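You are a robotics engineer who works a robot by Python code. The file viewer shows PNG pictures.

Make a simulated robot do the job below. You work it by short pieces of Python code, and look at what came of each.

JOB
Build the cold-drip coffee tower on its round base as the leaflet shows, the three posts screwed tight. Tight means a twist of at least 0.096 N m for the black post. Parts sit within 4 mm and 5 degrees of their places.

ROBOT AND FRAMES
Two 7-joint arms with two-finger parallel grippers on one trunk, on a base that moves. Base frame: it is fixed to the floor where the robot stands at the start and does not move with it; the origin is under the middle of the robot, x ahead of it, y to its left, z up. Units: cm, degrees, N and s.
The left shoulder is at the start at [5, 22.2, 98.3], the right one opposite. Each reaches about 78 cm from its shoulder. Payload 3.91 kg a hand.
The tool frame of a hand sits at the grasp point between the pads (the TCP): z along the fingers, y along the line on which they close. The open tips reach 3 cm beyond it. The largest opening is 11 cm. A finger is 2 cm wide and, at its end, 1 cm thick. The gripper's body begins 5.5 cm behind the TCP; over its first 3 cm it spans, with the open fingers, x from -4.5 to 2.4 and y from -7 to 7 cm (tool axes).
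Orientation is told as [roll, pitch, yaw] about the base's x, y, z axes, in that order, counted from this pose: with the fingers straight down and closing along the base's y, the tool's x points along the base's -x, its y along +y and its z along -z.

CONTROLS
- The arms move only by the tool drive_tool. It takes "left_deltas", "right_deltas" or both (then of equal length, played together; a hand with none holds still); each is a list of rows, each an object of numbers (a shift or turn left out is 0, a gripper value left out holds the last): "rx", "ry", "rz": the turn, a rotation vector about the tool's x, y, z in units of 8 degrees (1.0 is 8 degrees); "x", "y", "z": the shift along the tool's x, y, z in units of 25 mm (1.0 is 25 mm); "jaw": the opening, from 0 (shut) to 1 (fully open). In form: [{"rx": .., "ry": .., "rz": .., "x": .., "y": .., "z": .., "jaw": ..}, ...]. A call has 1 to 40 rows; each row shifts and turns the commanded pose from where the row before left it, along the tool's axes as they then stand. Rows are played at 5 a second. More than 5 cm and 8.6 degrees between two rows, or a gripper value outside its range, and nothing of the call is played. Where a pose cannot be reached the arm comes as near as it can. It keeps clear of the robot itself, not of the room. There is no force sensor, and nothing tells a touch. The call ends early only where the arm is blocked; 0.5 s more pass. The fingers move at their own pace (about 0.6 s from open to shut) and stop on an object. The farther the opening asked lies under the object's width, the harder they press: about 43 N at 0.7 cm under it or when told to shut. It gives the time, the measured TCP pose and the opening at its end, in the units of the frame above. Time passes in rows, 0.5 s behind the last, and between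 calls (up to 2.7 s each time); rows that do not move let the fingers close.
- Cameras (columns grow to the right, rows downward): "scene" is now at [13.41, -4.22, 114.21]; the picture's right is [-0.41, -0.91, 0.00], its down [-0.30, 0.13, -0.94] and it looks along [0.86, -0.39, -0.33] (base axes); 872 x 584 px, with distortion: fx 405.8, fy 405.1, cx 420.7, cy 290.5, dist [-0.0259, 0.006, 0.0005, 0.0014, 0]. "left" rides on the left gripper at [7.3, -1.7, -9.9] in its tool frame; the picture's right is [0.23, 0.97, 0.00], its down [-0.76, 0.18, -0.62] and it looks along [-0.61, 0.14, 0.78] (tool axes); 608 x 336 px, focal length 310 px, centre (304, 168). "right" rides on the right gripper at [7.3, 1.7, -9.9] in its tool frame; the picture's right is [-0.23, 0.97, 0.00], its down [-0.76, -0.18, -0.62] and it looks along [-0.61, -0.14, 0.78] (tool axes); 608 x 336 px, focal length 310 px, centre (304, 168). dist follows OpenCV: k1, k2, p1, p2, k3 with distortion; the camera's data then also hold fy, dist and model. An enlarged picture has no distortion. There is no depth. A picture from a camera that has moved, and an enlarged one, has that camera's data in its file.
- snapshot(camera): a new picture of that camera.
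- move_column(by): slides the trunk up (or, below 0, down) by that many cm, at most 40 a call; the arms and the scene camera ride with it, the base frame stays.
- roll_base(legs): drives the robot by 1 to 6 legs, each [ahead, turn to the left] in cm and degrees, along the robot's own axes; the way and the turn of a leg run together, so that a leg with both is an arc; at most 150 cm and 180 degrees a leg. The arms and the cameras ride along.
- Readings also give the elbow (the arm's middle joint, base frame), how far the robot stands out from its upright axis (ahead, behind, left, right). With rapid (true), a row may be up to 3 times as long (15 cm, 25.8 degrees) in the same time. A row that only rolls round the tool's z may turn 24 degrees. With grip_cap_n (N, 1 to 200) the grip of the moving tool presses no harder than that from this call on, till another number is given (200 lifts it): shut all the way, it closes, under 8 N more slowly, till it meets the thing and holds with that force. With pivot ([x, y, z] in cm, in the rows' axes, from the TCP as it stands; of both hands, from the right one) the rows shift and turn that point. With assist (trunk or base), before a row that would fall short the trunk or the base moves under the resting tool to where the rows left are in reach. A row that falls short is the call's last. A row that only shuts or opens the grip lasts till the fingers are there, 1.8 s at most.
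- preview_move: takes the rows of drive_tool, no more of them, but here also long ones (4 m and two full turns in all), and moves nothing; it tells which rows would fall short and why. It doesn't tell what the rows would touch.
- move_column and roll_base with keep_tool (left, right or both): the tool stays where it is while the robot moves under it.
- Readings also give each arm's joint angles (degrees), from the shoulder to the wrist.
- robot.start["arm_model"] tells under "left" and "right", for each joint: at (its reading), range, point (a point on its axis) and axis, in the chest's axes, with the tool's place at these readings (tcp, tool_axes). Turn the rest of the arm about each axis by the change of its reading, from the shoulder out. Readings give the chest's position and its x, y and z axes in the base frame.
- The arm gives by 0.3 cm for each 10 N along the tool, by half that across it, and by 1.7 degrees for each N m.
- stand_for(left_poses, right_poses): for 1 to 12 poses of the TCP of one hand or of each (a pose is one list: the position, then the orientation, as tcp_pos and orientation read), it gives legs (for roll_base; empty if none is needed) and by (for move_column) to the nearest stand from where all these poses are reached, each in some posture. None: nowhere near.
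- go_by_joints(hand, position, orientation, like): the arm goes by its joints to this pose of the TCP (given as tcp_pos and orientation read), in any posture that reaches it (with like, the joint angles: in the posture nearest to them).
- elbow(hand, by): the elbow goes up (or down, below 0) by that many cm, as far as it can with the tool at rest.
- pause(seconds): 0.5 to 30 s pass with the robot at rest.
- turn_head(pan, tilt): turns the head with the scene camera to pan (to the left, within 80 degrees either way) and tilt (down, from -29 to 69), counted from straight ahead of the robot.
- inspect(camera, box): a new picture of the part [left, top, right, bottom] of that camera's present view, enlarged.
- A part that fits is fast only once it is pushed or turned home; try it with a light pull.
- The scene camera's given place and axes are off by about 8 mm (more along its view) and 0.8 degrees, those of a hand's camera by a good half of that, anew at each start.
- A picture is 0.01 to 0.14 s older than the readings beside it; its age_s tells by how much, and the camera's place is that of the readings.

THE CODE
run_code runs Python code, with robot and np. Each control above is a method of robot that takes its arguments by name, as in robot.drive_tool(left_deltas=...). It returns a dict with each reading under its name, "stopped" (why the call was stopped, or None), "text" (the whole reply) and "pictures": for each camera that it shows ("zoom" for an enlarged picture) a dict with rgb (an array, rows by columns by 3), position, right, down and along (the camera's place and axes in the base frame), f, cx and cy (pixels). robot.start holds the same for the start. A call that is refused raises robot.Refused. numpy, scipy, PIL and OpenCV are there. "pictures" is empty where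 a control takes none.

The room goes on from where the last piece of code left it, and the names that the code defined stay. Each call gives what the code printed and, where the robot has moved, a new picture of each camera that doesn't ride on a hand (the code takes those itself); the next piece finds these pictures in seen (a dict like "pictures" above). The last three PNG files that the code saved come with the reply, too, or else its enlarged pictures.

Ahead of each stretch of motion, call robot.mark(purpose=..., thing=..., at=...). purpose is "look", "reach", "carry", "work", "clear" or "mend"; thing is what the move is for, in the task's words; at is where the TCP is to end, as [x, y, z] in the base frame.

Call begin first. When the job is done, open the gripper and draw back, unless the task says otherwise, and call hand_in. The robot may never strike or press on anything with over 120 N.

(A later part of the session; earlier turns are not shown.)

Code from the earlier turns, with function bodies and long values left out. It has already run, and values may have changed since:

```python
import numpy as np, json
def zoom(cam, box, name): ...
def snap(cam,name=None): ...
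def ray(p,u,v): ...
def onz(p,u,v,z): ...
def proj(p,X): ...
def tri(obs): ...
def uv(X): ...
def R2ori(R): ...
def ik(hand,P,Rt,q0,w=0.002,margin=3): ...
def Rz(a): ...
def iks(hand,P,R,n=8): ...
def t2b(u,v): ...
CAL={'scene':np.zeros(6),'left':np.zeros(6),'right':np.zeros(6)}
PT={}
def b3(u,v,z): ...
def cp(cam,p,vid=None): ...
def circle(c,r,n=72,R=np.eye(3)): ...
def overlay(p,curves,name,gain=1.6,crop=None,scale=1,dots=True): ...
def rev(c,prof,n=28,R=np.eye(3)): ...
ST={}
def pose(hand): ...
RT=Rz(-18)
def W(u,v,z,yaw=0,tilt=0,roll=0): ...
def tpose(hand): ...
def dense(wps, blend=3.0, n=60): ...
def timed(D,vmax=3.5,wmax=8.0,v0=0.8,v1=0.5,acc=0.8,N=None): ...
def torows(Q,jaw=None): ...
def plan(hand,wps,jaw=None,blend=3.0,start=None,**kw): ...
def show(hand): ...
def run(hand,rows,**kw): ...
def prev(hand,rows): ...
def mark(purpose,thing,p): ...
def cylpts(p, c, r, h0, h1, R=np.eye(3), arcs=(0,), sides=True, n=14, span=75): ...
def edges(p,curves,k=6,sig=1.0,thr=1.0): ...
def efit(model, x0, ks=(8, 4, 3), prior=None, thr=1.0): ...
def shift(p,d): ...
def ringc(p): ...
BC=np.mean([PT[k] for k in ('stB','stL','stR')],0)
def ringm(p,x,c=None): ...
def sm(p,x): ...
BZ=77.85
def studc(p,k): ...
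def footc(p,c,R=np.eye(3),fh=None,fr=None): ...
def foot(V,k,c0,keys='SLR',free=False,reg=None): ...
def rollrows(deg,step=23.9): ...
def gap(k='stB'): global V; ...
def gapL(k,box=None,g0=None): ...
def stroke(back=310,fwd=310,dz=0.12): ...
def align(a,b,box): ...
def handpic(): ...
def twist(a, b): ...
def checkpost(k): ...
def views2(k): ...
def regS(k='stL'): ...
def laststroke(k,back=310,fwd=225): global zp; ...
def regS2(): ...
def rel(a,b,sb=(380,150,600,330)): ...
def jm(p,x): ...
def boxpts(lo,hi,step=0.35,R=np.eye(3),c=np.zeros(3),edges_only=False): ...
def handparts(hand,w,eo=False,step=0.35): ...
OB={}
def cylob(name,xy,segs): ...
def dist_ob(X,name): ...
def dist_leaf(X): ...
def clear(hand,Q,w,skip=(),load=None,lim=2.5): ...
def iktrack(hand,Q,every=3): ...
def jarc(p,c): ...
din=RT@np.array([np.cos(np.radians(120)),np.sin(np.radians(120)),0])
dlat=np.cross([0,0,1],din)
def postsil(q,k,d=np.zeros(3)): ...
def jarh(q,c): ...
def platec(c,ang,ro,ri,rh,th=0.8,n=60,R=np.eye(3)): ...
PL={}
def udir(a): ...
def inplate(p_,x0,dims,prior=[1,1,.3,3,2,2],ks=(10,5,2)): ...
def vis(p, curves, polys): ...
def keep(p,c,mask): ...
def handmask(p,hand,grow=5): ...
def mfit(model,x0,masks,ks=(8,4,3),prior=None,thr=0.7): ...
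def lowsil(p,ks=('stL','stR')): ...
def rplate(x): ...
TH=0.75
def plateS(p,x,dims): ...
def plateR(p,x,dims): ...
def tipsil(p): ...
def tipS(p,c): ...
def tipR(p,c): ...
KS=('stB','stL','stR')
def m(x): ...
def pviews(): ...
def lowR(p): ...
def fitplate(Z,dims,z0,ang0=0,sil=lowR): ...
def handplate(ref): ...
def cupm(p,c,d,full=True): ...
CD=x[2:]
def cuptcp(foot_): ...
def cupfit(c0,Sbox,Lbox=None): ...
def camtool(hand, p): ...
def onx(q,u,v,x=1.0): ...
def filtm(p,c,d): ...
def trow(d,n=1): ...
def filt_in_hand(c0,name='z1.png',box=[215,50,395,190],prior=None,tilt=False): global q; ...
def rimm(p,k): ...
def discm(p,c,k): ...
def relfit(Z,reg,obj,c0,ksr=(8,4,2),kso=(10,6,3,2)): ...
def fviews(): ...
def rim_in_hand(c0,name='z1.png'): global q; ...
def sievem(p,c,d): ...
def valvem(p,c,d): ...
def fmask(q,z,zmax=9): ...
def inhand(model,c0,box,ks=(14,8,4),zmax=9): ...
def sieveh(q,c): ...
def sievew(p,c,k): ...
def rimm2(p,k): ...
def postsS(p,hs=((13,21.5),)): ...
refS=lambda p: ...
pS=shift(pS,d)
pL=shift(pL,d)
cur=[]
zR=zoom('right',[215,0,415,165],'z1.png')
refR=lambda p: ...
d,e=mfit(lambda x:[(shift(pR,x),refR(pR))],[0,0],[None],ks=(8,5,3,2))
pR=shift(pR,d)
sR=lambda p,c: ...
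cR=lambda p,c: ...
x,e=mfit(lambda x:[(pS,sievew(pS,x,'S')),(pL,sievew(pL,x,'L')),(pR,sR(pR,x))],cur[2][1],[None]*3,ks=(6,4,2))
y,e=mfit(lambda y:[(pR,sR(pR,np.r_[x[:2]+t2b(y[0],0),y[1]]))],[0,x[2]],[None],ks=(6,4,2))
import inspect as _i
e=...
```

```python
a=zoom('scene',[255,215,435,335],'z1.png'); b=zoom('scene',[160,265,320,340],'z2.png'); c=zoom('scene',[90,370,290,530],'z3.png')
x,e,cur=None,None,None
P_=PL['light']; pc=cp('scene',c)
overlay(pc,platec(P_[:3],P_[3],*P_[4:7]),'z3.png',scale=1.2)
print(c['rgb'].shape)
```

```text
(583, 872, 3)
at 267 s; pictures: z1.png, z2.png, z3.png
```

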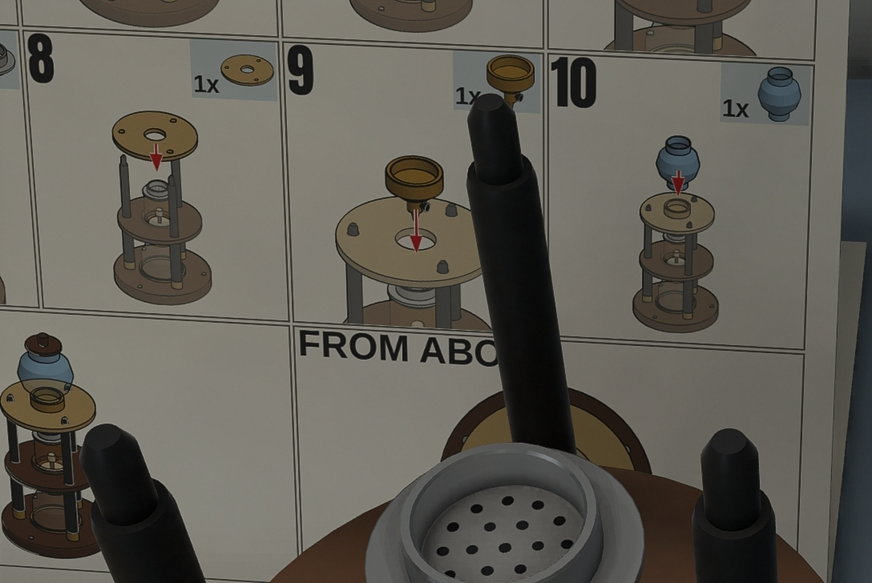

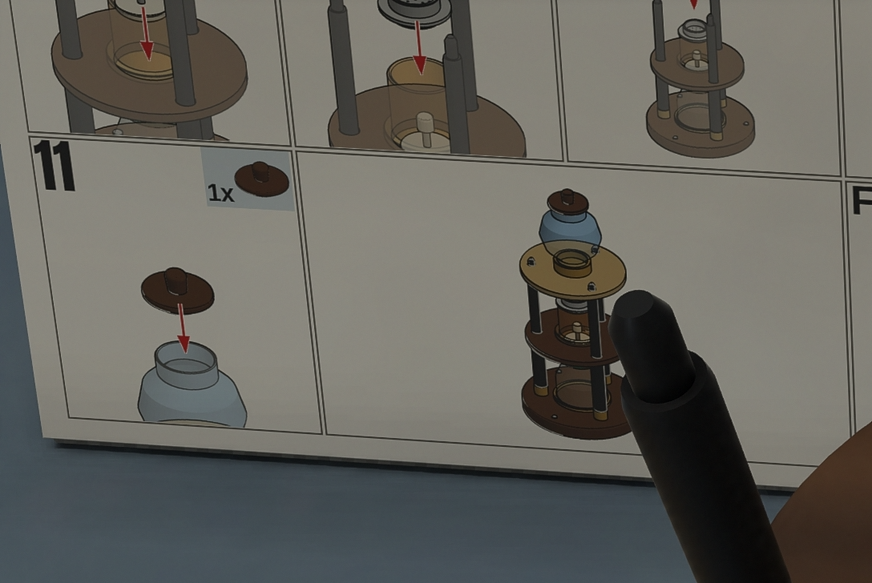

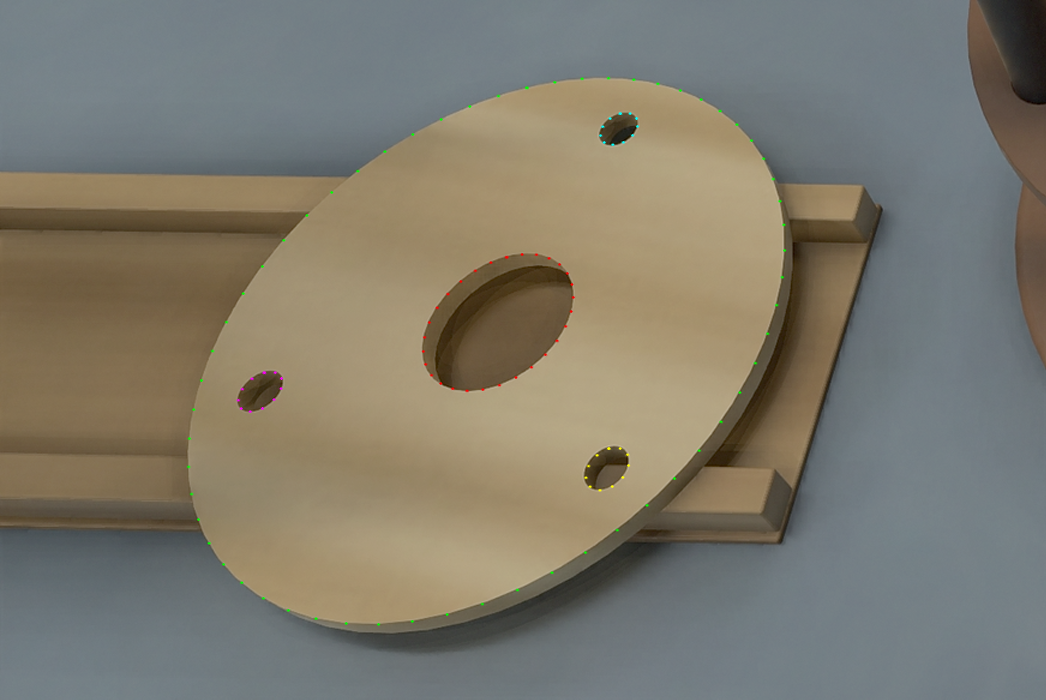

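```python
LP=PL['light']; LC=LP[:3].copy(); LDIM=(7.88,2.0,0.55)
DA=171; gL=LP[3]+DA; RG=(7.88+1.73)/2
gp=LC+RG*udir(gL); gu=uv(gp); print(gu,gL)
pre=W(gu[0],gu[1],83.6,gL+90)
rows,Q=plan('left',[W(gu[0],gu[1]+0.3,89,gL+92,6),pre],jaw=0.69,blend=4)
prev('left',rows); clear('left',Q,8.3); iktrack('left',Q)
tu=uv(BC+RG*udir(DA)); print(tu)
r2,Q2=plan('left',[W(gu[0],gu[1],80.25,gL+90),W(gu[0],gu[1],100,gL+90),W(tu[0]-1,tu[1]+14,107.5,DA+87),W(tu[0],tu[1],107.5,DA+90),W(tu[0],tu[1],102.5,DA+90)],start=pre,blend=[0,5,5,2])
print(robot.preview_move(left_deltas=(rows+r2)[:40])['text'][:600], len(rows+r2))
iktrack('left',Q+Q2)
```

```text
[74.115613   19.30694187 78.62711085] 160.91285267654322
10 rows: every row is in reach
clear: [(1.9, 'finger', 'light', 10)]
0 [ 97.  50. -97.  91. -45.  77. 103.] 0.0 [ 48.  37. 118.]
3 [  97.   49. -101.   96.  -56.   75.  101.] 0.0 [ 48.  37. 118.]
6 [  97.   45. -110.  105.  -78.   70.  104.] 0.0 [ 50.  36. 118.]
9 [  92.   39. -117.  108.  -95.   65.  111.] 0.0 [ 53.  35. 116.]
10 [  91.   39. -117.  107.  -97.   64.  112.] 0.0 [ 53.  35. 115.]
[78.89263805 -4.48416525 78.        ]
every row is in reach 29
0 [ 97.  50. -97.  91. -45.  77. 103.] 0.0 [ 48.  37. 118.]
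3 [  97.   49. -101.   96.  -56.   75.  101.] 0.0 [ 48.  37. 118.]
6 [  97.   45. -110.  105.  -78.   70.  104.] 0.0 [ 50.  36. 118.]
9 [  92.   39. -117.  108.  -95.   65.  111.] 0.0 [ 53.  35. 116.]
12 [  90.   38. -118.  106.  -99.   63.  112.] 0.0 [ 54.  35. 115.]
15 [  94.   40. -116.  109.  -95.   66.  112.] 0.0 [ 53.  35. 116.]
18 [ 105.   43. -110.  113.  -84.   77.  110.] 0.0 [ 51.  35. 121.]
21 [ 113.   34. -103.  110.  -72.   84.  118.] 0.0 [ 54.  33. 125.]
24 [116.  19. -99. 104. -66.  85. 131.] 0.0 [ 59.  27. 128.]
27 [117.   3. -97.  98. -63.  82. 143.] 0.0 [ 64.  21. 129.]
30 [ 114.    1. -101.  100.  -68.   77.  145.] 0.0 [ 65.  20. 127.]
at 267 s; pictures: scene
```

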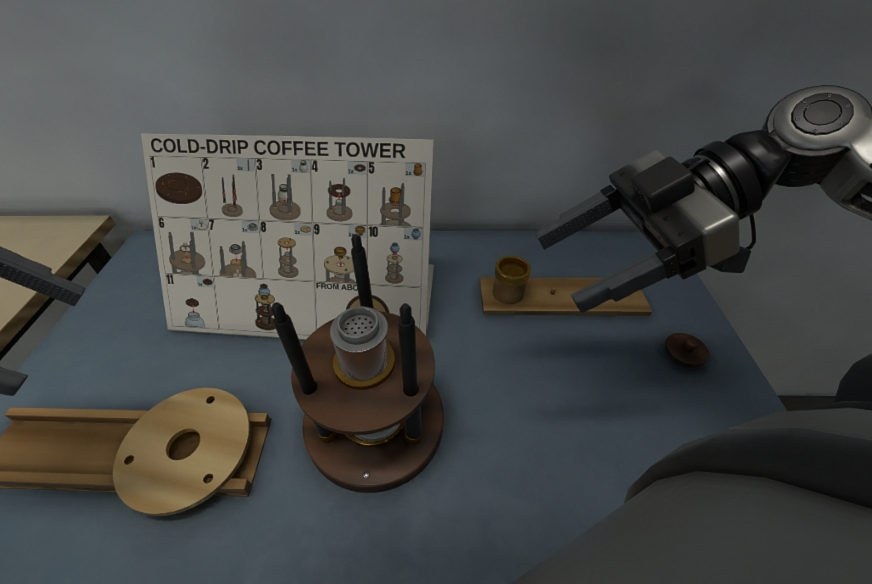

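```python
mark('reach','light plate',b3(gu[0],gu[1],80.25))
run('left',rows)
l=snap('left'); pl=cp('left',l)
x,e,cur=inplate(pl,np.r_[LC,LP[3],0,0],LDIM,prior=[1,1,.1,3,.3,.3])
print(uv(x[:3]),x[3:],e)
overlay(pl,cur,'z1.png',scale=2)
c=zoom('scene',[90,330,330,530],'z2.png'); pc=cp('scene',c)
p_,R_=pose('left'); w=ST['left_width']
tips=[np.array([[sx,sg*(w/2+t),3] for sx,t in ((-1,0),(1,0),(1,1),(-1,1))])@R_.T+p_ for sg in (1,-1)]
overlay(pc,tips+platec(LC,LP[3],*LDIM),'z2.png',scale=1.2)
```

```text
left [74.2  19.54 83.62] [  -0.1   -0.2 -109.4] w 7.58 q [92.1, 38.7, -117.6, 107.1, -96.2, 64.3, 110.9] elb [ 53.  35. 115.] t 269.1 None
[78.65660887 17.75258538 78.55367942] [-10.02715121  -0.01555796   0.00291657] 0.02592570285734841
at 269 s; pictures: scene, z1.png, z2.png
```

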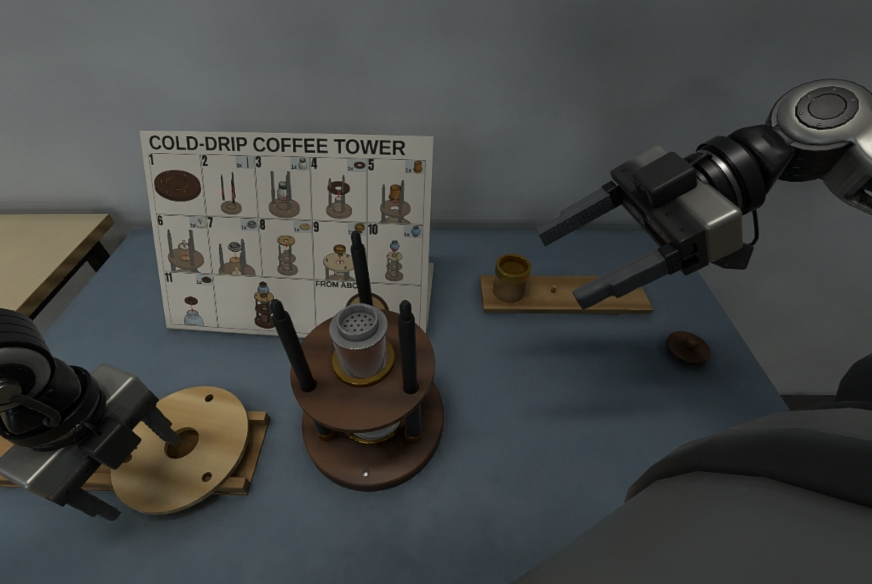

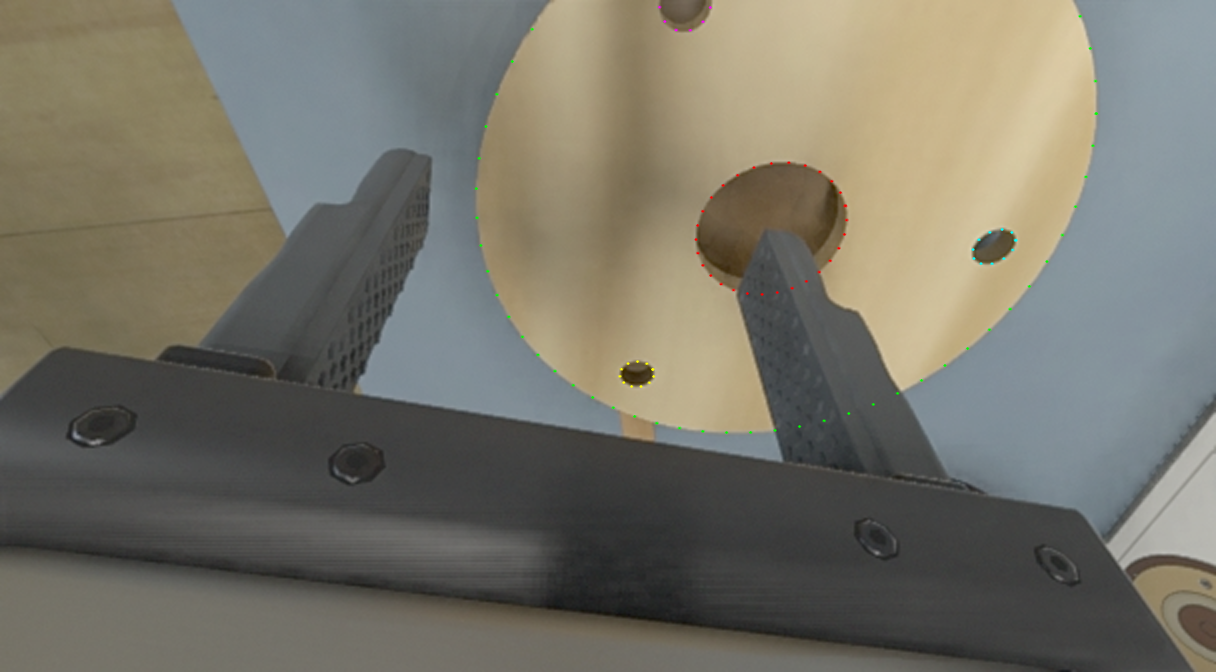

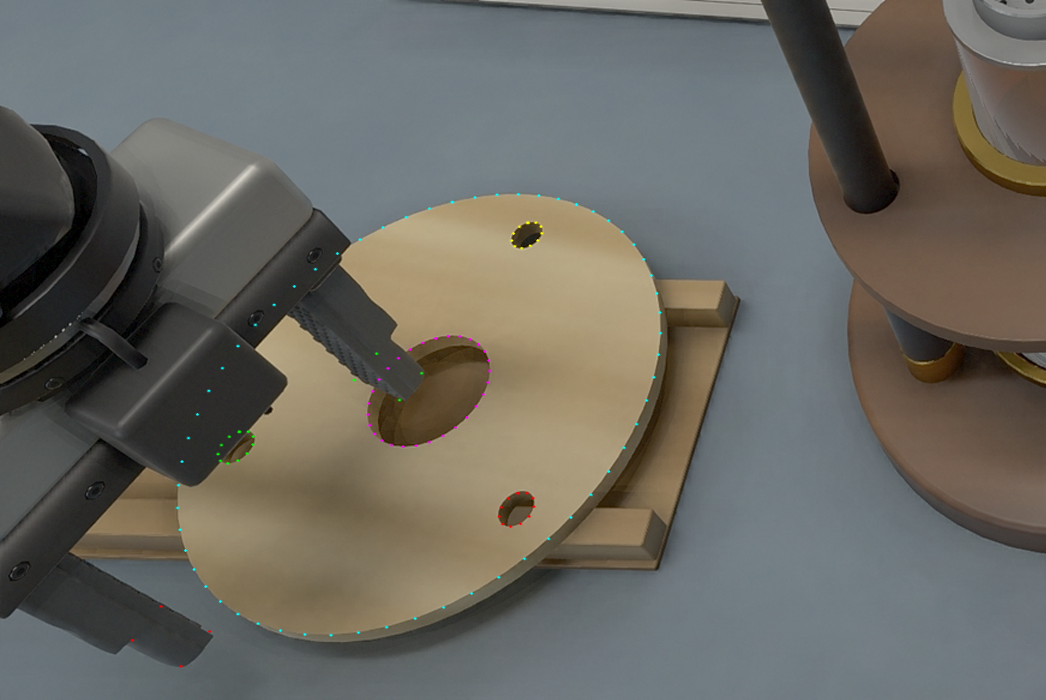

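```python
rows,Q=plan('left',[W(gu[0],gu[1],80.2,gL+90)],v0=0.8,v1=0.4,acc=0.4)
run('left',rows)
print(uv(pose('left')[0])-gu)
l=snap('left'); pl=cp('left',l)
x,e,cur=inplate(pl,np.r_[LC,LP[3],0,0],LDIM,prior=[1,1,.1,3,.3,.3])
print(uv(x[:3]),x[3:],e)
p_,R_=pose('left'); print('plate centre in tool',R_.T@(x[:3]-p_))
overlay(pl,cur,'z1.png',scale=2)
```

```text
left [74.18 18.98 80.15] [  -0.2   -0.5 -108.9] w 7.58 q [87.6, 36.8, -118.8, 104.3, -99.8, 61.3, 112.5] elb [ 54.  34. 113.] t 270.2 None
[ 0.06903874 -0.32350839  1.52288915]
[78.70550475 17.8025627  78.59862248] [-10.13985478   0.19492882  -0.00974724] 0.1748440673240134
plate centre in tool [0.36070342 4.6649936  1.53201425]
at 270 s; pictures: scene, z1.png
```

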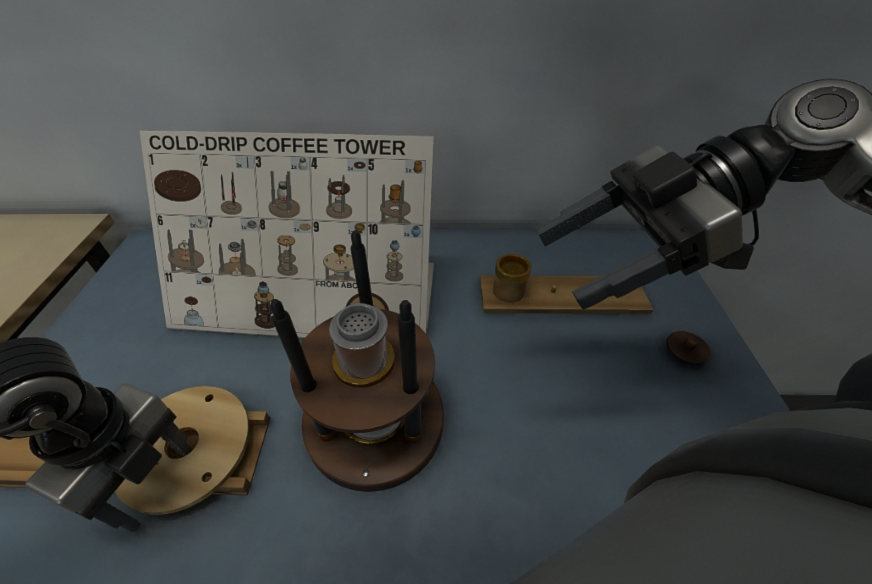

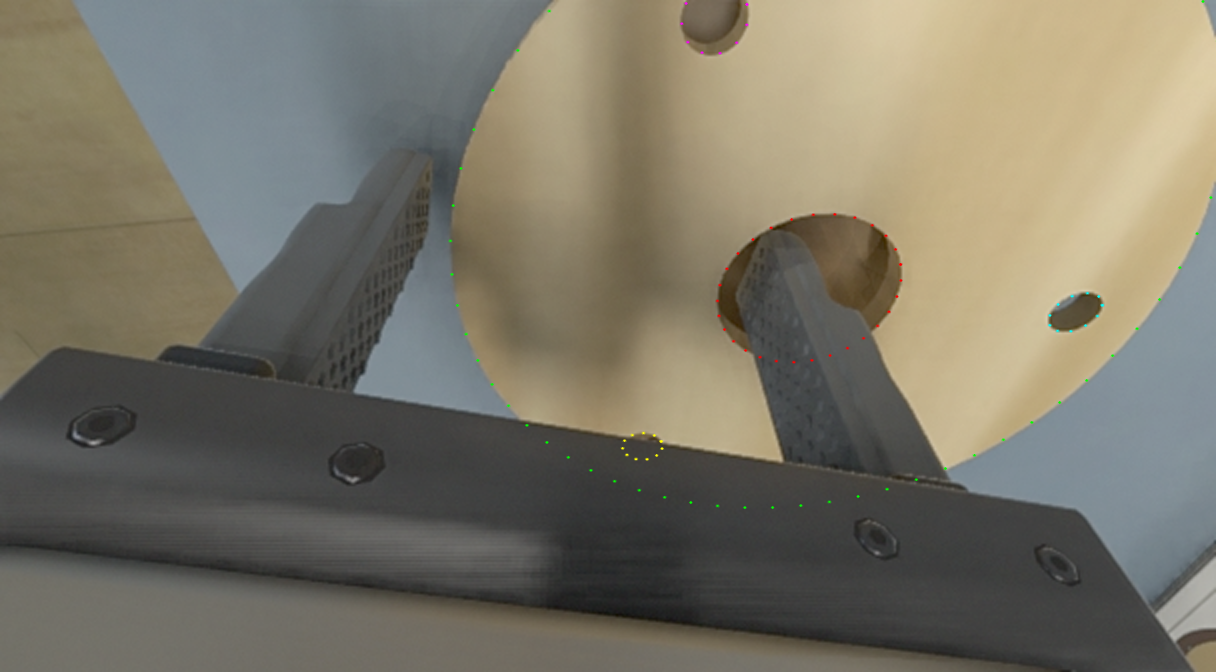

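```python
run('left',[{'x':0.22/2.5,'y':-0.08/2.5,'jaw':0.0},{},{},{},{}],grip_cap_n=32)
l=snap('left'); pl=cp('left',l)
x,e,cur=inplate(pl,np.r_[LC,LP[3],0,0],LDIM,prior=[1,1,.1,3,1,1])
print(uv(x[:3]),x[3:],e)
p_,R_=pose('left'); print('plate centre in tool',R_.T@(x[:3]-p_))
overlay(pl,cur,'z1.png',scale=2)
```

```text
left [73.94 19.47 80.15] [  -0.2   -0.1 -108.9] w 5.95 q [87.7, 37.0, -118.9, 104.3, -100.1, 61.4, 112.3] elb [ 54.  35. 113.] t 271.6 None
[78.4928141  17.82290972 78.56956162] [-10.25603661   0.1056613   -0.03361159] 0.1944155145896204
plate centre in tool [-0.08350329  4.84549267  1.56368213]
at 272 s; pictures: scene, z1.png
```

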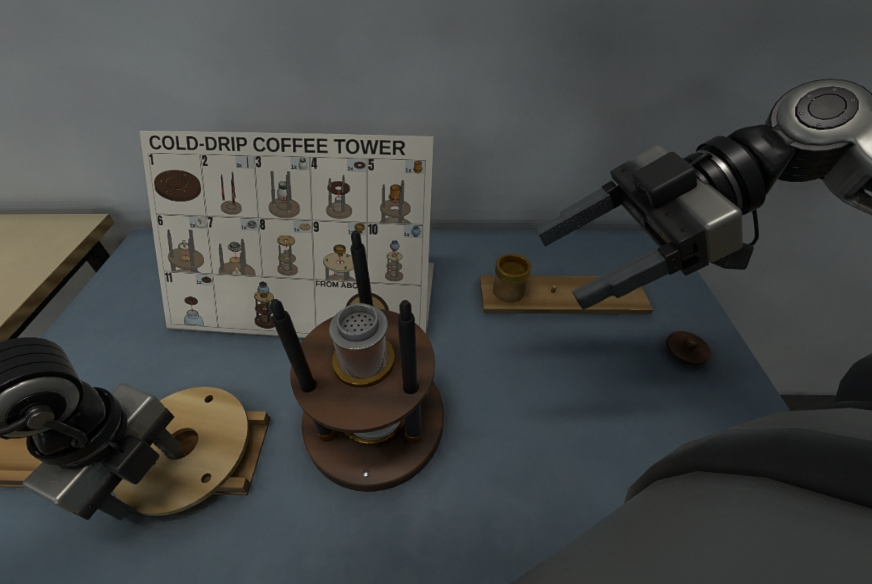

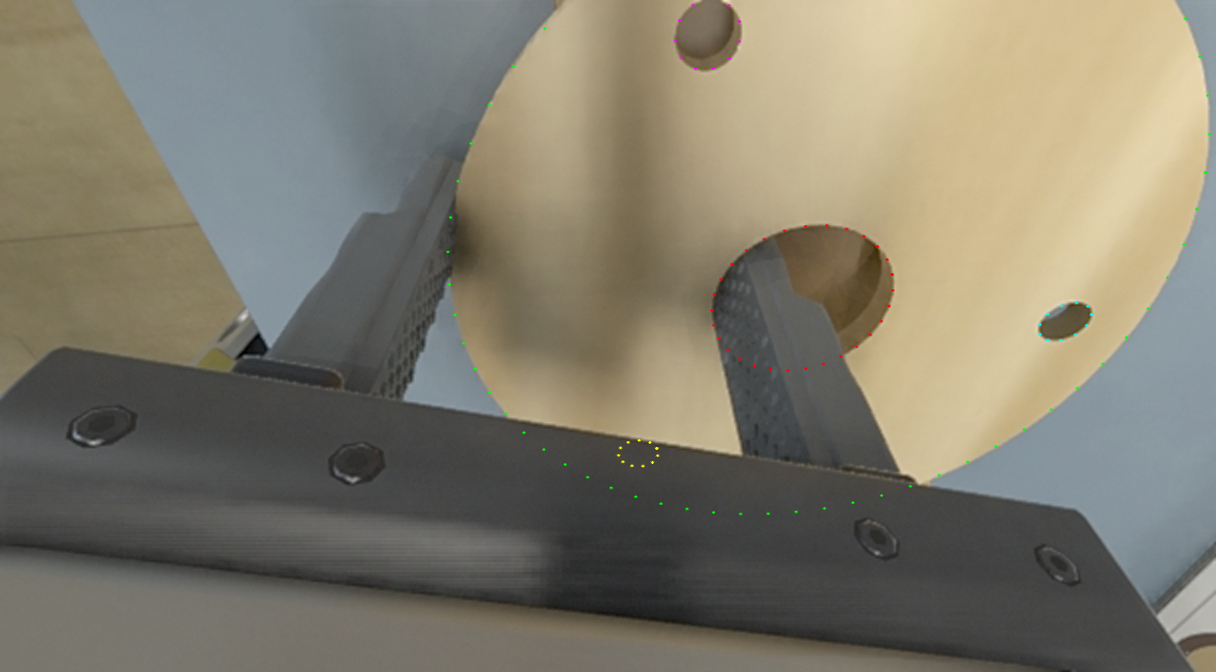

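```python
p_,R_=pose('left')
CT=R_.T@(x[:3]-p_)            # plate top centre in tool frame
RP=R_.T@RT@Rz(x[3])           # plate frame (hole 0 along +x) in tool frame
def platepose(ztop,du=0,dv=0,ang=0):
    Rw=RT@Rz(ang)@RP.T
    c=b3(*(uv(BC)[:2]+[du,dv]),ztop)
    return (c-Rw@CT,Rw)
hov=platepose(103.75,-0.03,0.03); print(uv(hov[0]),R2ori(RT.T@hov[1]))
hi=platepose(105.9,-0.03,0.03); mid=platepose(106.2,-3,14,-3)
up=(p_+[0,0,17],R_)
rows,Q=plan('left',[up,mid,hi,hov],blend=[8,5,1.8],vmax=3.0,v0=0.6,v1=0.35,acc=0.5)
ld=np.vstack([circle([0,0,-0.75],r_,60) for r_ in (7.88,7,6.2,5)]+[circle([0,0,0],7.88,60)])@RP.T+CT
prev('left',rows); clear('left',Q[:-2],6,skip=('light',),load=ld)
print(np.array([uv(q[0]) for q in Q]).round(1))
```

```text
[ 78.83641619  -4.39312728 105.33043838] [ -0.2         -0.1        -98.64396339]
20 rows: every row is in reach
clear: [(1.13, 'finger', 'table', 0), (1.82, 'load', 'table', 0), (2.1, 'load', 'stL', 12), (2.42, 'finger', 'stL', 16)]
[[ 73.9  19.5  80.2]
 [ 73.9  19.5  81. ]
 [ 73.9  19.5  82.3]
 [ 73.9  19.5  84.1]
 [ 73.9  19.5  86.4]
 [ 73.9  19.5  89.2]
 [ 74.   19.3  92.2]
 [ 74.1  18.8  95.1]
 [ 74.3  17.8  97.9]
 [ 74.6  16.3 100.4]
 [ 75.   14.4 102.7]
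 [ 75.4  12.4 104.8]
 [ 75.9  10.1 106.5]
 [ 76.4   7.3 107.5]
 [ 77.    4.4 107.7]
 [ 77.6   1.6 107.6]
 [ 78.1  -0.9 107.6]
 [ 78.5  -2.9 107.5]
 [ 78.8  -4.3 107. ]
 [ 78.8  -4.4 105.9]
 [ 78.8  -4.4 105.3]]
at 272 s; pictures: scene
```

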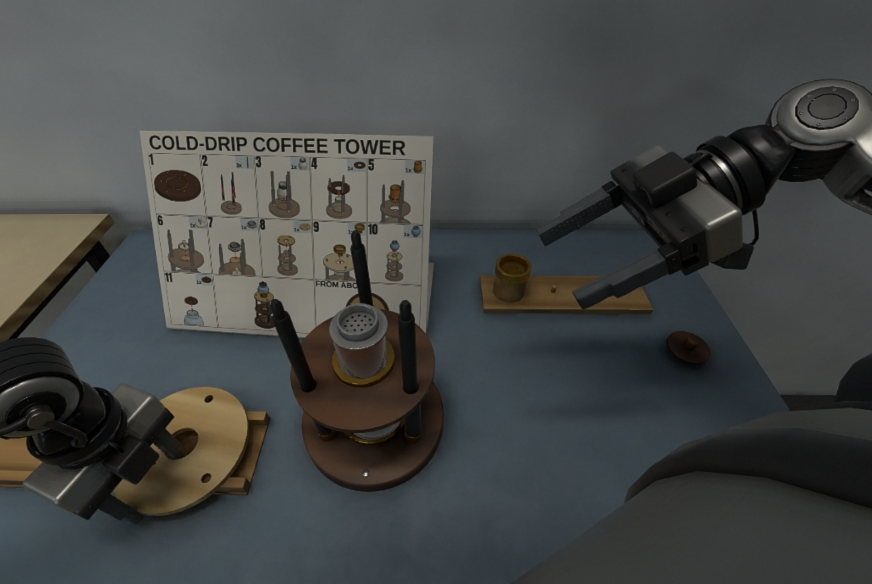

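```python
up=(p_+[0,0,20],R_); mid=platepose(106.6,-3.6,16,-3)
rows,Q=plan('left',[up,mid,hi,hov],blend=[8,5,1.8],vmax=3.0,v0=0.6,v1=0.35,acc=0.5)
clear('left',Q[:-2],6,skip=('light',),load=ld)
mark('carry','light plate',platepose(101.1)[0])
run('left',rows)
def lviews(): return {'S':zoom('scene',[230,130,470,370],'z1.png'),'R':zoom('right',[215,75,405,180],'z2.png'),'L':snap('left','z3.png')}
Z=lviews()
pl=cp('left',Z['L']); p_,R_=pose('left')
x,e,cur=inplate(pl,np.r_[p_+R_@CT,0,0,0],LDIM,prior=[1,1,.3,3,2,2])
print(uv(x[:3])-uv(BC),x[2:],e,'in tool',R_.T@(x[:3]-p_))
overlay(pl,cur,'z3.png',scale=2)
```

```text
clear: [(1.13, 'finger', 'table', 0), (1.82, 'load', 'table', 0), (2.46, 'load', 'stB', 19), (2.46, 'load', 'stL', 19), (2.46, 'load', 'stR', 19)]
left [ 78.94  -4.64 105.33] [  0.2  -0.2 -98.7] w 5.95 q [116.4, 1.8, -98.1, 98.2, -64.4, 79.8, 144.3] elb [ 64.  20. 129.] t 276.2 None
[-0.18912269 -0.02142801 25.68898564] [103.68898564  -0.18610858  -0.20423601  -0.11067491] 0.18153829286275525 in tool [0.08175448 4.54589331 1.6566172 ]
at 276 s; pictures: scene, z1.png, z2.png, z3.png
```

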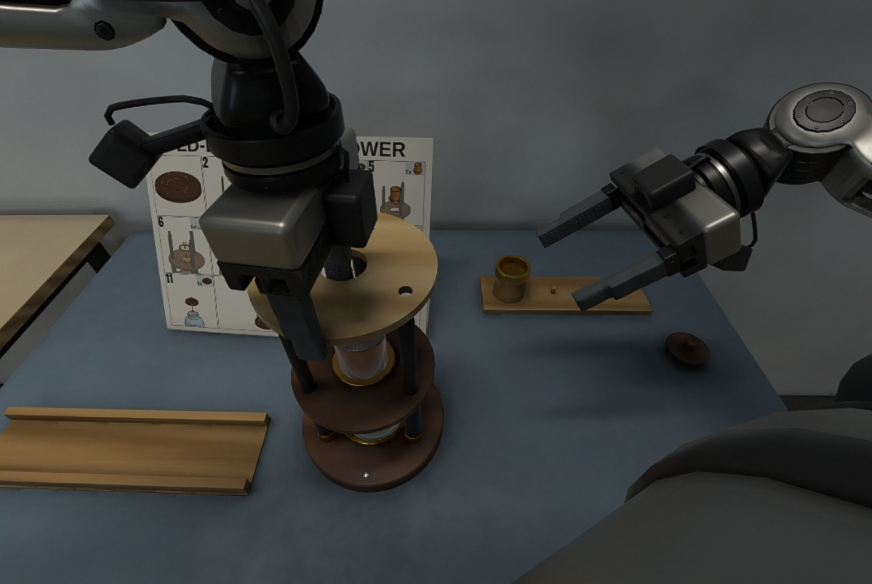

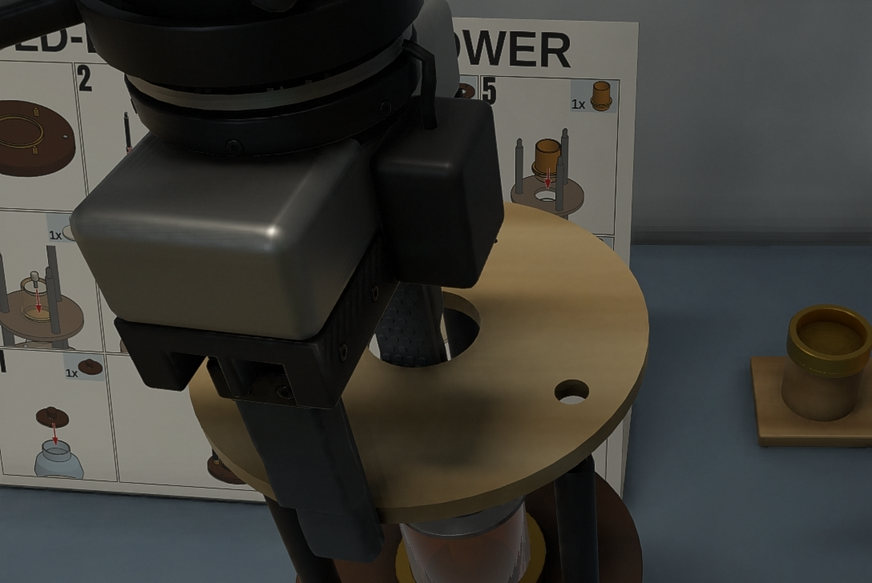

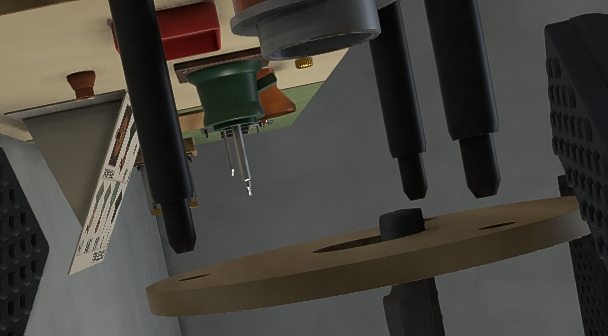

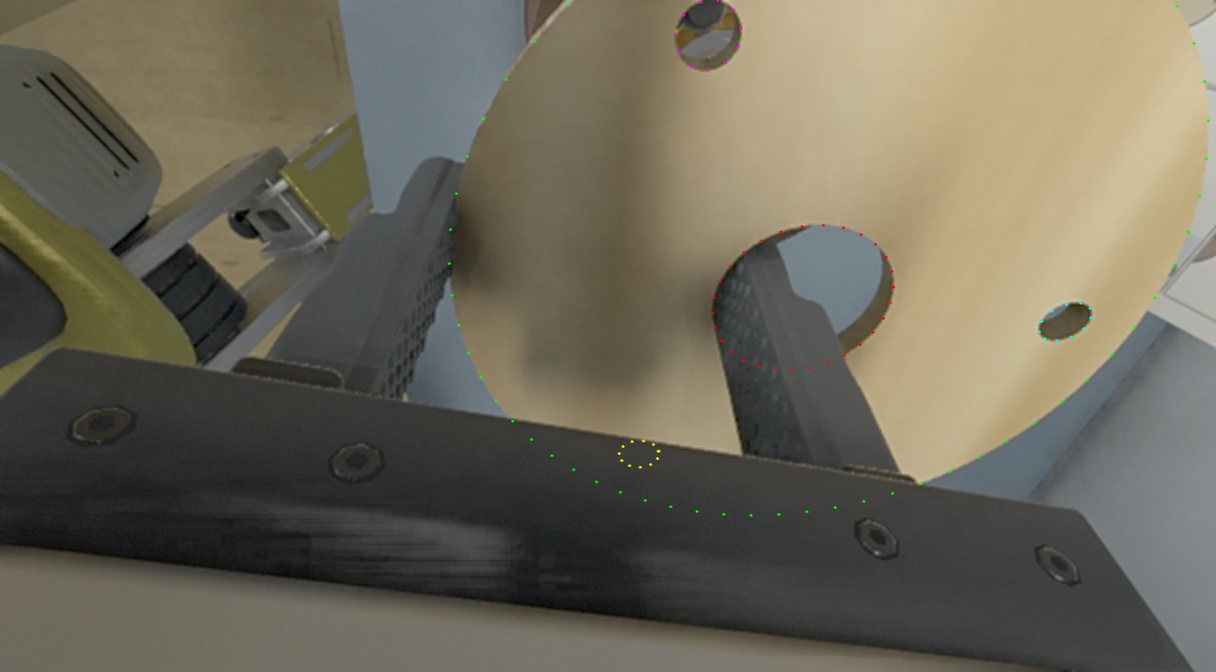

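```python
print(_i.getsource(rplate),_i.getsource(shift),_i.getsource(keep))
def tipc(p,keys=('stB','stL','stR'),body=(18.5,22.0),pin=(22.8,23.6),top=True):
    out=[]
    for k in keys:
        c=np.r_[PT[k][:2],BZ]
        if body: out+=cylpts(p,c,0.7,*body,arcs=(),n=14)
        if pin: out+=cylpts(p,c,0.47,*pin,arcs=(),n=8)
        if top: out+=cylpts(p,c,0.3,0,0,arcs=((24.35,0.25,'near'),),sides=False,n=6,span=60)
    return out
def lpR(p,x):
    Rr=rplate(x); cur=platec(x[:3],x[3],*LDIM,R=Rr,n=90)
    return cur+cylpts(p,x[:3],7.88,0.1,TH-.1,Rr,arcs=(TH,),n=30,span=80)
pR=cp('right',Z['R']); mR=handmask(pR,'right')
d,e=mfit(lambda x:[(shift(pR,x),tipc(pR))],[0,0],[None],ks=(7,5,3),prior=[10,10]); pR=shift(pR,d); print('R',d,e)
pS=cp('scene',Z['S']); mS=handmask(pS,'left')
x0=np.r_[BC[:2],103.0,0,0,0]
overlay(pR,lpR(pR,x0)+tipc(pR),'z2.png',scale=2,gain=2)
overlay(pS,plateS(pS,x0,LDIM)+tipc(pS,('stL','stR'),(15,22),None,False),'z1.png',scale=1.3,gain=2)
zl=zoom('left',[324,0,384,40],'z3.png'); pL=cp('left',zl)
overlay(pL,[circle(np.r_[PT['stL'][:2],102.2],0.27,24),circle(np.r_[PT['stL'][:2],101.7],0.47,24)]+[circle(np.r_[PT['stL'][:2],z_],0.55,24) for z_ in (103.75,103.0)],'z3.png',scale=1.5,gain=1.8)
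```

```text
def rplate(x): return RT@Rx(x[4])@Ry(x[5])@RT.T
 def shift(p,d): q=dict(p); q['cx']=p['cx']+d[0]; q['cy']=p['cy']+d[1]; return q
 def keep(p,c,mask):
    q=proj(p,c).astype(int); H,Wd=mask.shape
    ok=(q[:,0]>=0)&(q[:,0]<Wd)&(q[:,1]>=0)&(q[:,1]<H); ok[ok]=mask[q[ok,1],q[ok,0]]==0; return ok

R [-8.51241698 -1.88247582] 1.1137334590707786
at 276 s; pictures: z2.png, z1.png, z3.png
```

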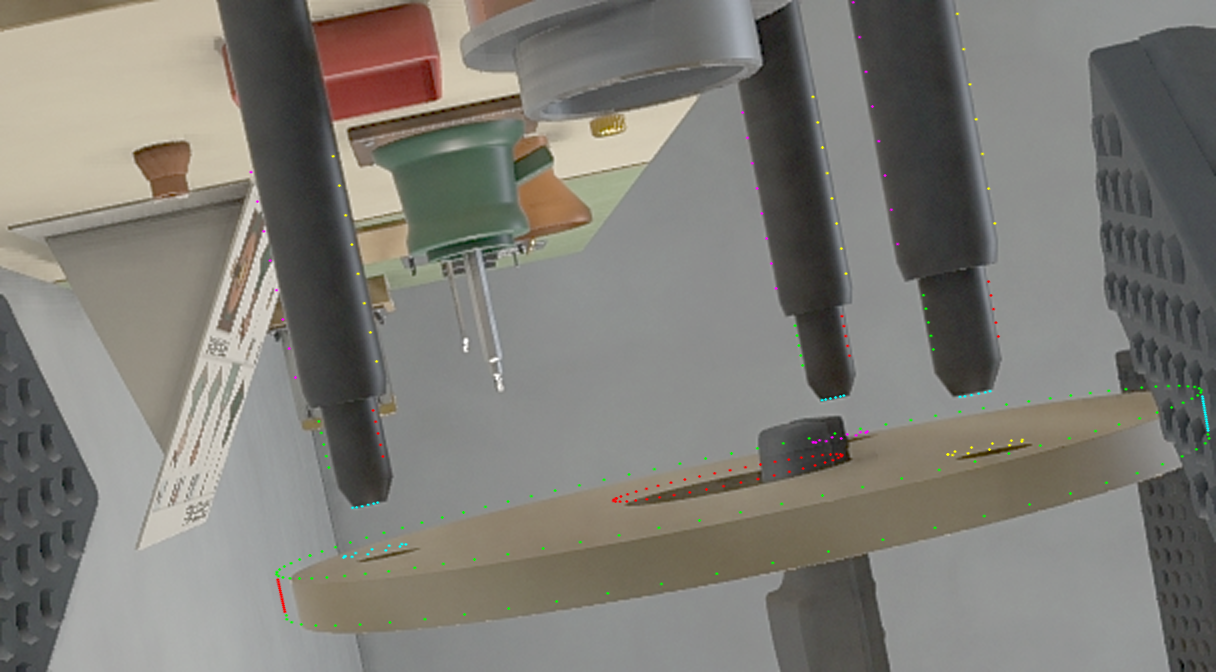

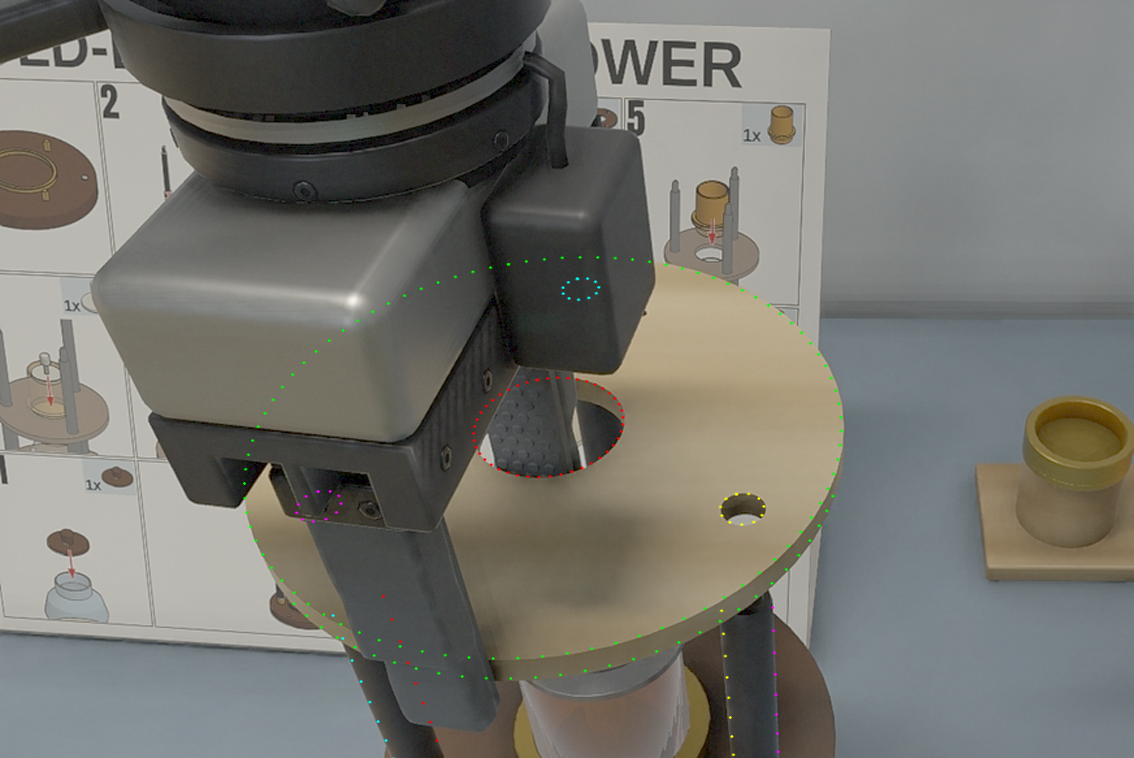

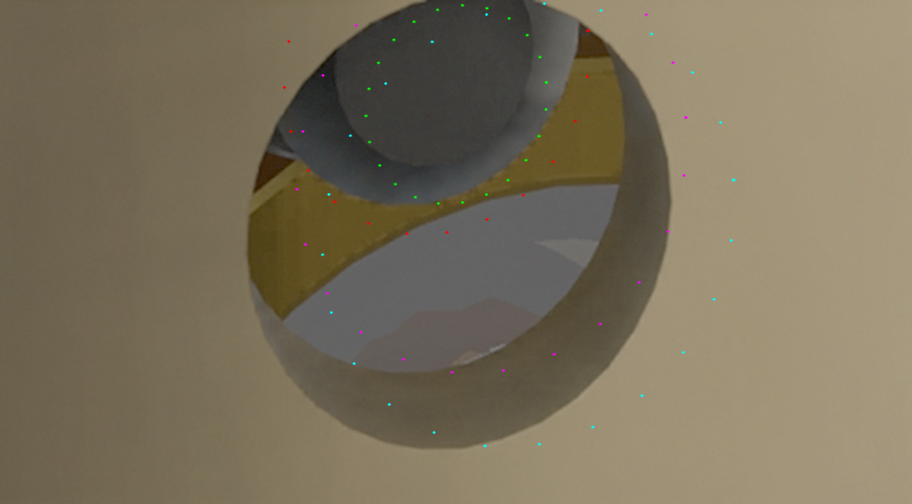

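```python
def lfit(Z,zl,z0,x0=None,show_=True,tipvis=True):
    pR=cp('right',Z['R']); mR=handmask(pR,'right',25)
    d,e=mfit(lambda x:[(shift(pR,x),tipc(pR,top=tipvis,pin=(22.8,23.6) if tipvis else None))],[-8,0],[None],ks=(7,5,3),prior=[10,10 if tipvis else 1]); pR=shift(pR,d); print('R',d.round(1),round(e,2))
    pS=cp('scene',Z['S']); mS=handmask(pS,'left',15)
    reg=lambda p:tipc(p,('stR',),(14,20),None,False)+[circle(np.r_[BC[:2],89.15],7.88,60)[8:20]]
    d,e=mfit(lambda x:[(shift(pS,x),reg(pS)[:2])],[0,0],[mS],ks=(5,3),prior=[3,1]); pS=shift(pS,d); print('S',d.round(1),round(e,2))
    x0=np.r_[b3(*(uv(BC)[:2]+[-0.15,0]),z0),0,0,0] if x0 is None else x0
    x,e=mfit(lambda x:[(pS,plateS(pS,x,LDIM)),(pR,lpR(pR,x))],x0,[mS,mR],ks=(6,4,2),prior=[1,1,.5,3,2,2])
    print('plate minus centre',(uv(x[:3])-uv(BC))[:2].round(2),'underside z',x[2].round(2),'yaw,roll,pitch',x[3:].round(2),round(e,2))
    for k,kk in enumerate(KS):
        a=x[3]+120*k; h=x[:3]+6.2*udir(a); print(kk,(uv(h)-uv(PT[kk]))[:2].round(2),end=' ')
    print()
    overlay(pR,lpR(pR,x)+tipc(pR),'z2.png',scale=2,gain=2); overlay(pS,plateS(pS,x,LDIM)+reg(pS)[:2],'z1.png',scale=1.3,gain=2)
    return x
print(KS)
x=lfit(Z,zl,103.1)
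def holeL(zl,ztop,show_=True,g=((-15,-25),(-45,0))):
    pL=cp('left',zl); c=np.r_[PT['stL'][:2],0]
    t0=onz(pL,proj(pL,(c+[0,0,102.2])[None])[0]+g[0],102.2); h0=onz(pL,proj(pL,(c+[0,0,ztop])[None])[0]+g[1],ztop)
    t,e1=efit(lambda y:[(pL,[circle([y[0],y[1],102.2],y[2],40)])],np.r_[t0[:2],0.28],ks=(14,8,4),prior=[.2,.2,.02])
    h,e2=efit(lambda y:[(pL,[circle([y[0],y[1],y[2]],0.55,60),circle([y[0],y[1],y[2]-TH],0.55,60)])],np.r_[h0[:2],ztop],ks=(14,8,4),prior=[.2,.2,.02])
    print('tip',(uv(np.r_[t[:2],0])-uv(c))[:2].round(3),t[2].round(2),'hole-tip',(uv(np.r_[h[:2],0])-uv(np.r_[t[:2],0]))[:2].round(3),h[2].round(2),round(e1,2),round(e2,2))
    overlay(pL,[circle([t[0],t[1],102.2],t[2],40),circle(h,0.55,60),circle(h-[0,0,TH],0.55,60)],'z3.png',scale=1.5,gain=1.8)
holeL(zl,x[2]+TH)
```

```text
('stB', 'stL', 'stR')
R [-10.4  -1.7] 0.55
S [-1.7  0.1] 0.55
plate minus centre [-0.12 -0.11] underside z 103.11 yaw,roll,pitch [ 0.07  0.09 -0.16] 0.26
stB [-0.11 -0.07] stL [-0.13 -0.11] stR [-0.12 -0.13] 
Traceback (most recent call last):
  File "code136", line 24, in <module>
    holeL(zl,x[2]+TH)
    ~~~~~^^^^^^^^^^^^
  File "code136", line 19, in holeL
    t0=onz(pL,proj(pL,(c+[0,0,102.2])[None])[0]+g[0],102.2); h0=onz(pL,proj(pL,(c+[0,0,ztop])[None])[0]+g[1],ztop)
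TypeError: onz() missing 1 required positional argument: 'z'
at 276 s; pictures: z2.png, z1.png
```

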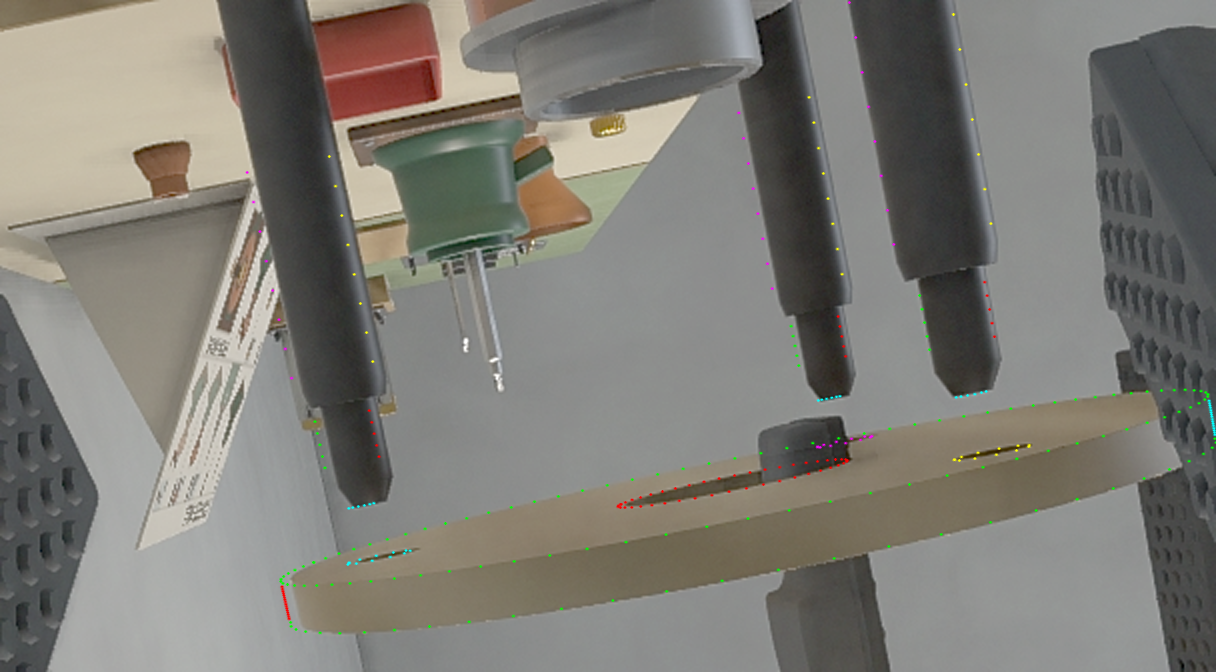

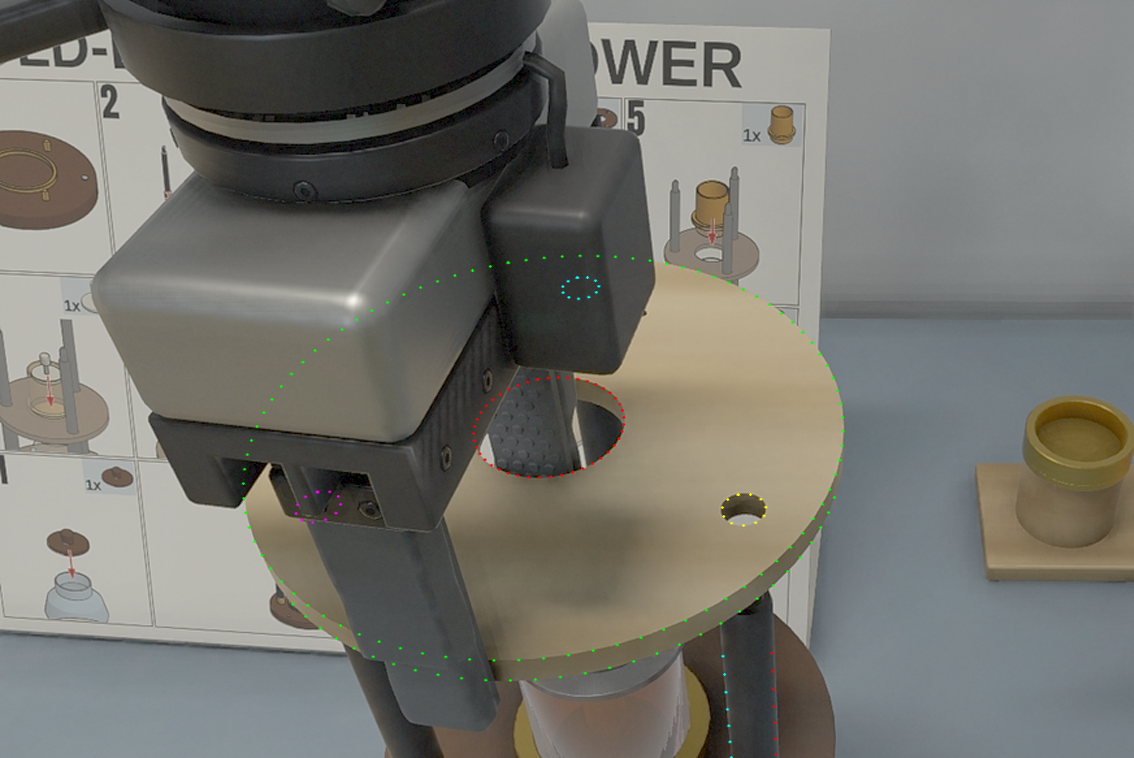

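```python
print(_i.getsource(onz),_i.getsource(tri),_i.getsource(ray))
def holeL(zl,ztop,show_=True,g=((-15,-25),(-45,0))):
    pL=cp('left',zl); c=np.r_[PT['stL'][:2],0]
    t0=onz(pL,*(proj(pL,(c+[0,0,102.2])[None])[0]+g[0]),102.2); h0=onz(pL,*(proj(pL,(c+[0,0,ztop])[None])[0]+g[1]),ztop)
    t,e1=efit(lambda y:[(pL,[circle([y[0],y[1],102.2],y[2],40)])],np.r_[t0[:2],0.28],ks=(14,8,4),prior=[.2,.2,.02])
    h,e2=efit(lambda y:[(pL,[circle([y[0],y[1],ztop],y[2],60),circle([y[0],y[1],ztop-TH],y[2],60)])],np.r_[h0[:2],0.55],ks=(14,8,4),prior=[.2,.2,.02])
    print('tip',(uv(np.r_[t[:2],0])-uv(c))[:2].round(3),t[2].round(2),'hole-tip',(uv(np.r_[h[:2],0])-uv(np.r_[t[:2],0]))[:2].round(3),h[2].round(2),round(e1,2),round(e2,2))
    overlay(pL,[circle([t[0],t[1],102.2],t[2],40),circle([h[0],h[1],ztop],h[2],60),circle([h[0],h[1],ztop-TH],h[2],60)],'z3.png',scale=1.5,gain=1.8)
holeL(zl,x[2]+TH)
```

```text
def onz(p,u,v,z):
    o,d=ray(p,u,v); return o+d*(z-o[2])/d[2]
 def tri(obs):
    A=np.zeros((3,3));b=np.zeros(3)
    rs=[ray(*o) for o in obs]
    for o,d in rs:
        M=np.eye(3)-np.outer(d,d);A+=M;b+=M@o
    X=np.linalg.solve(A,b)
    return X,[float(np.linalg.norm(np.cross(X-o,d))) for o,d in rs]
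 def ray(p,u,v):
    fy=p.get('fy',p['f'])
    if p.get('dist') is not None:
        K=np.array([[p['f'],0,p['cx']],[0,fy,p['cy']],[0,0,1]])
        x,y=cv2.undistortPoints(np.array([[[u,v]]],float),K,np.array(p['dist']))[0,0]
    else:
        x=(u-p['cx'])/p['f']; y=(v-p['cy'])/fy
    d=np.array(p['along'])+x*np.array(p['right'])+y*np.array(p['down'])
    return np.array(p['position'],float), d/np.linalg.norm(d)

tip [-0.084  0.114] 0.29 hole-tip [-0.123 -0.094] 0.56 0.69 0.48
at 276 s; pictures: z3.png
```

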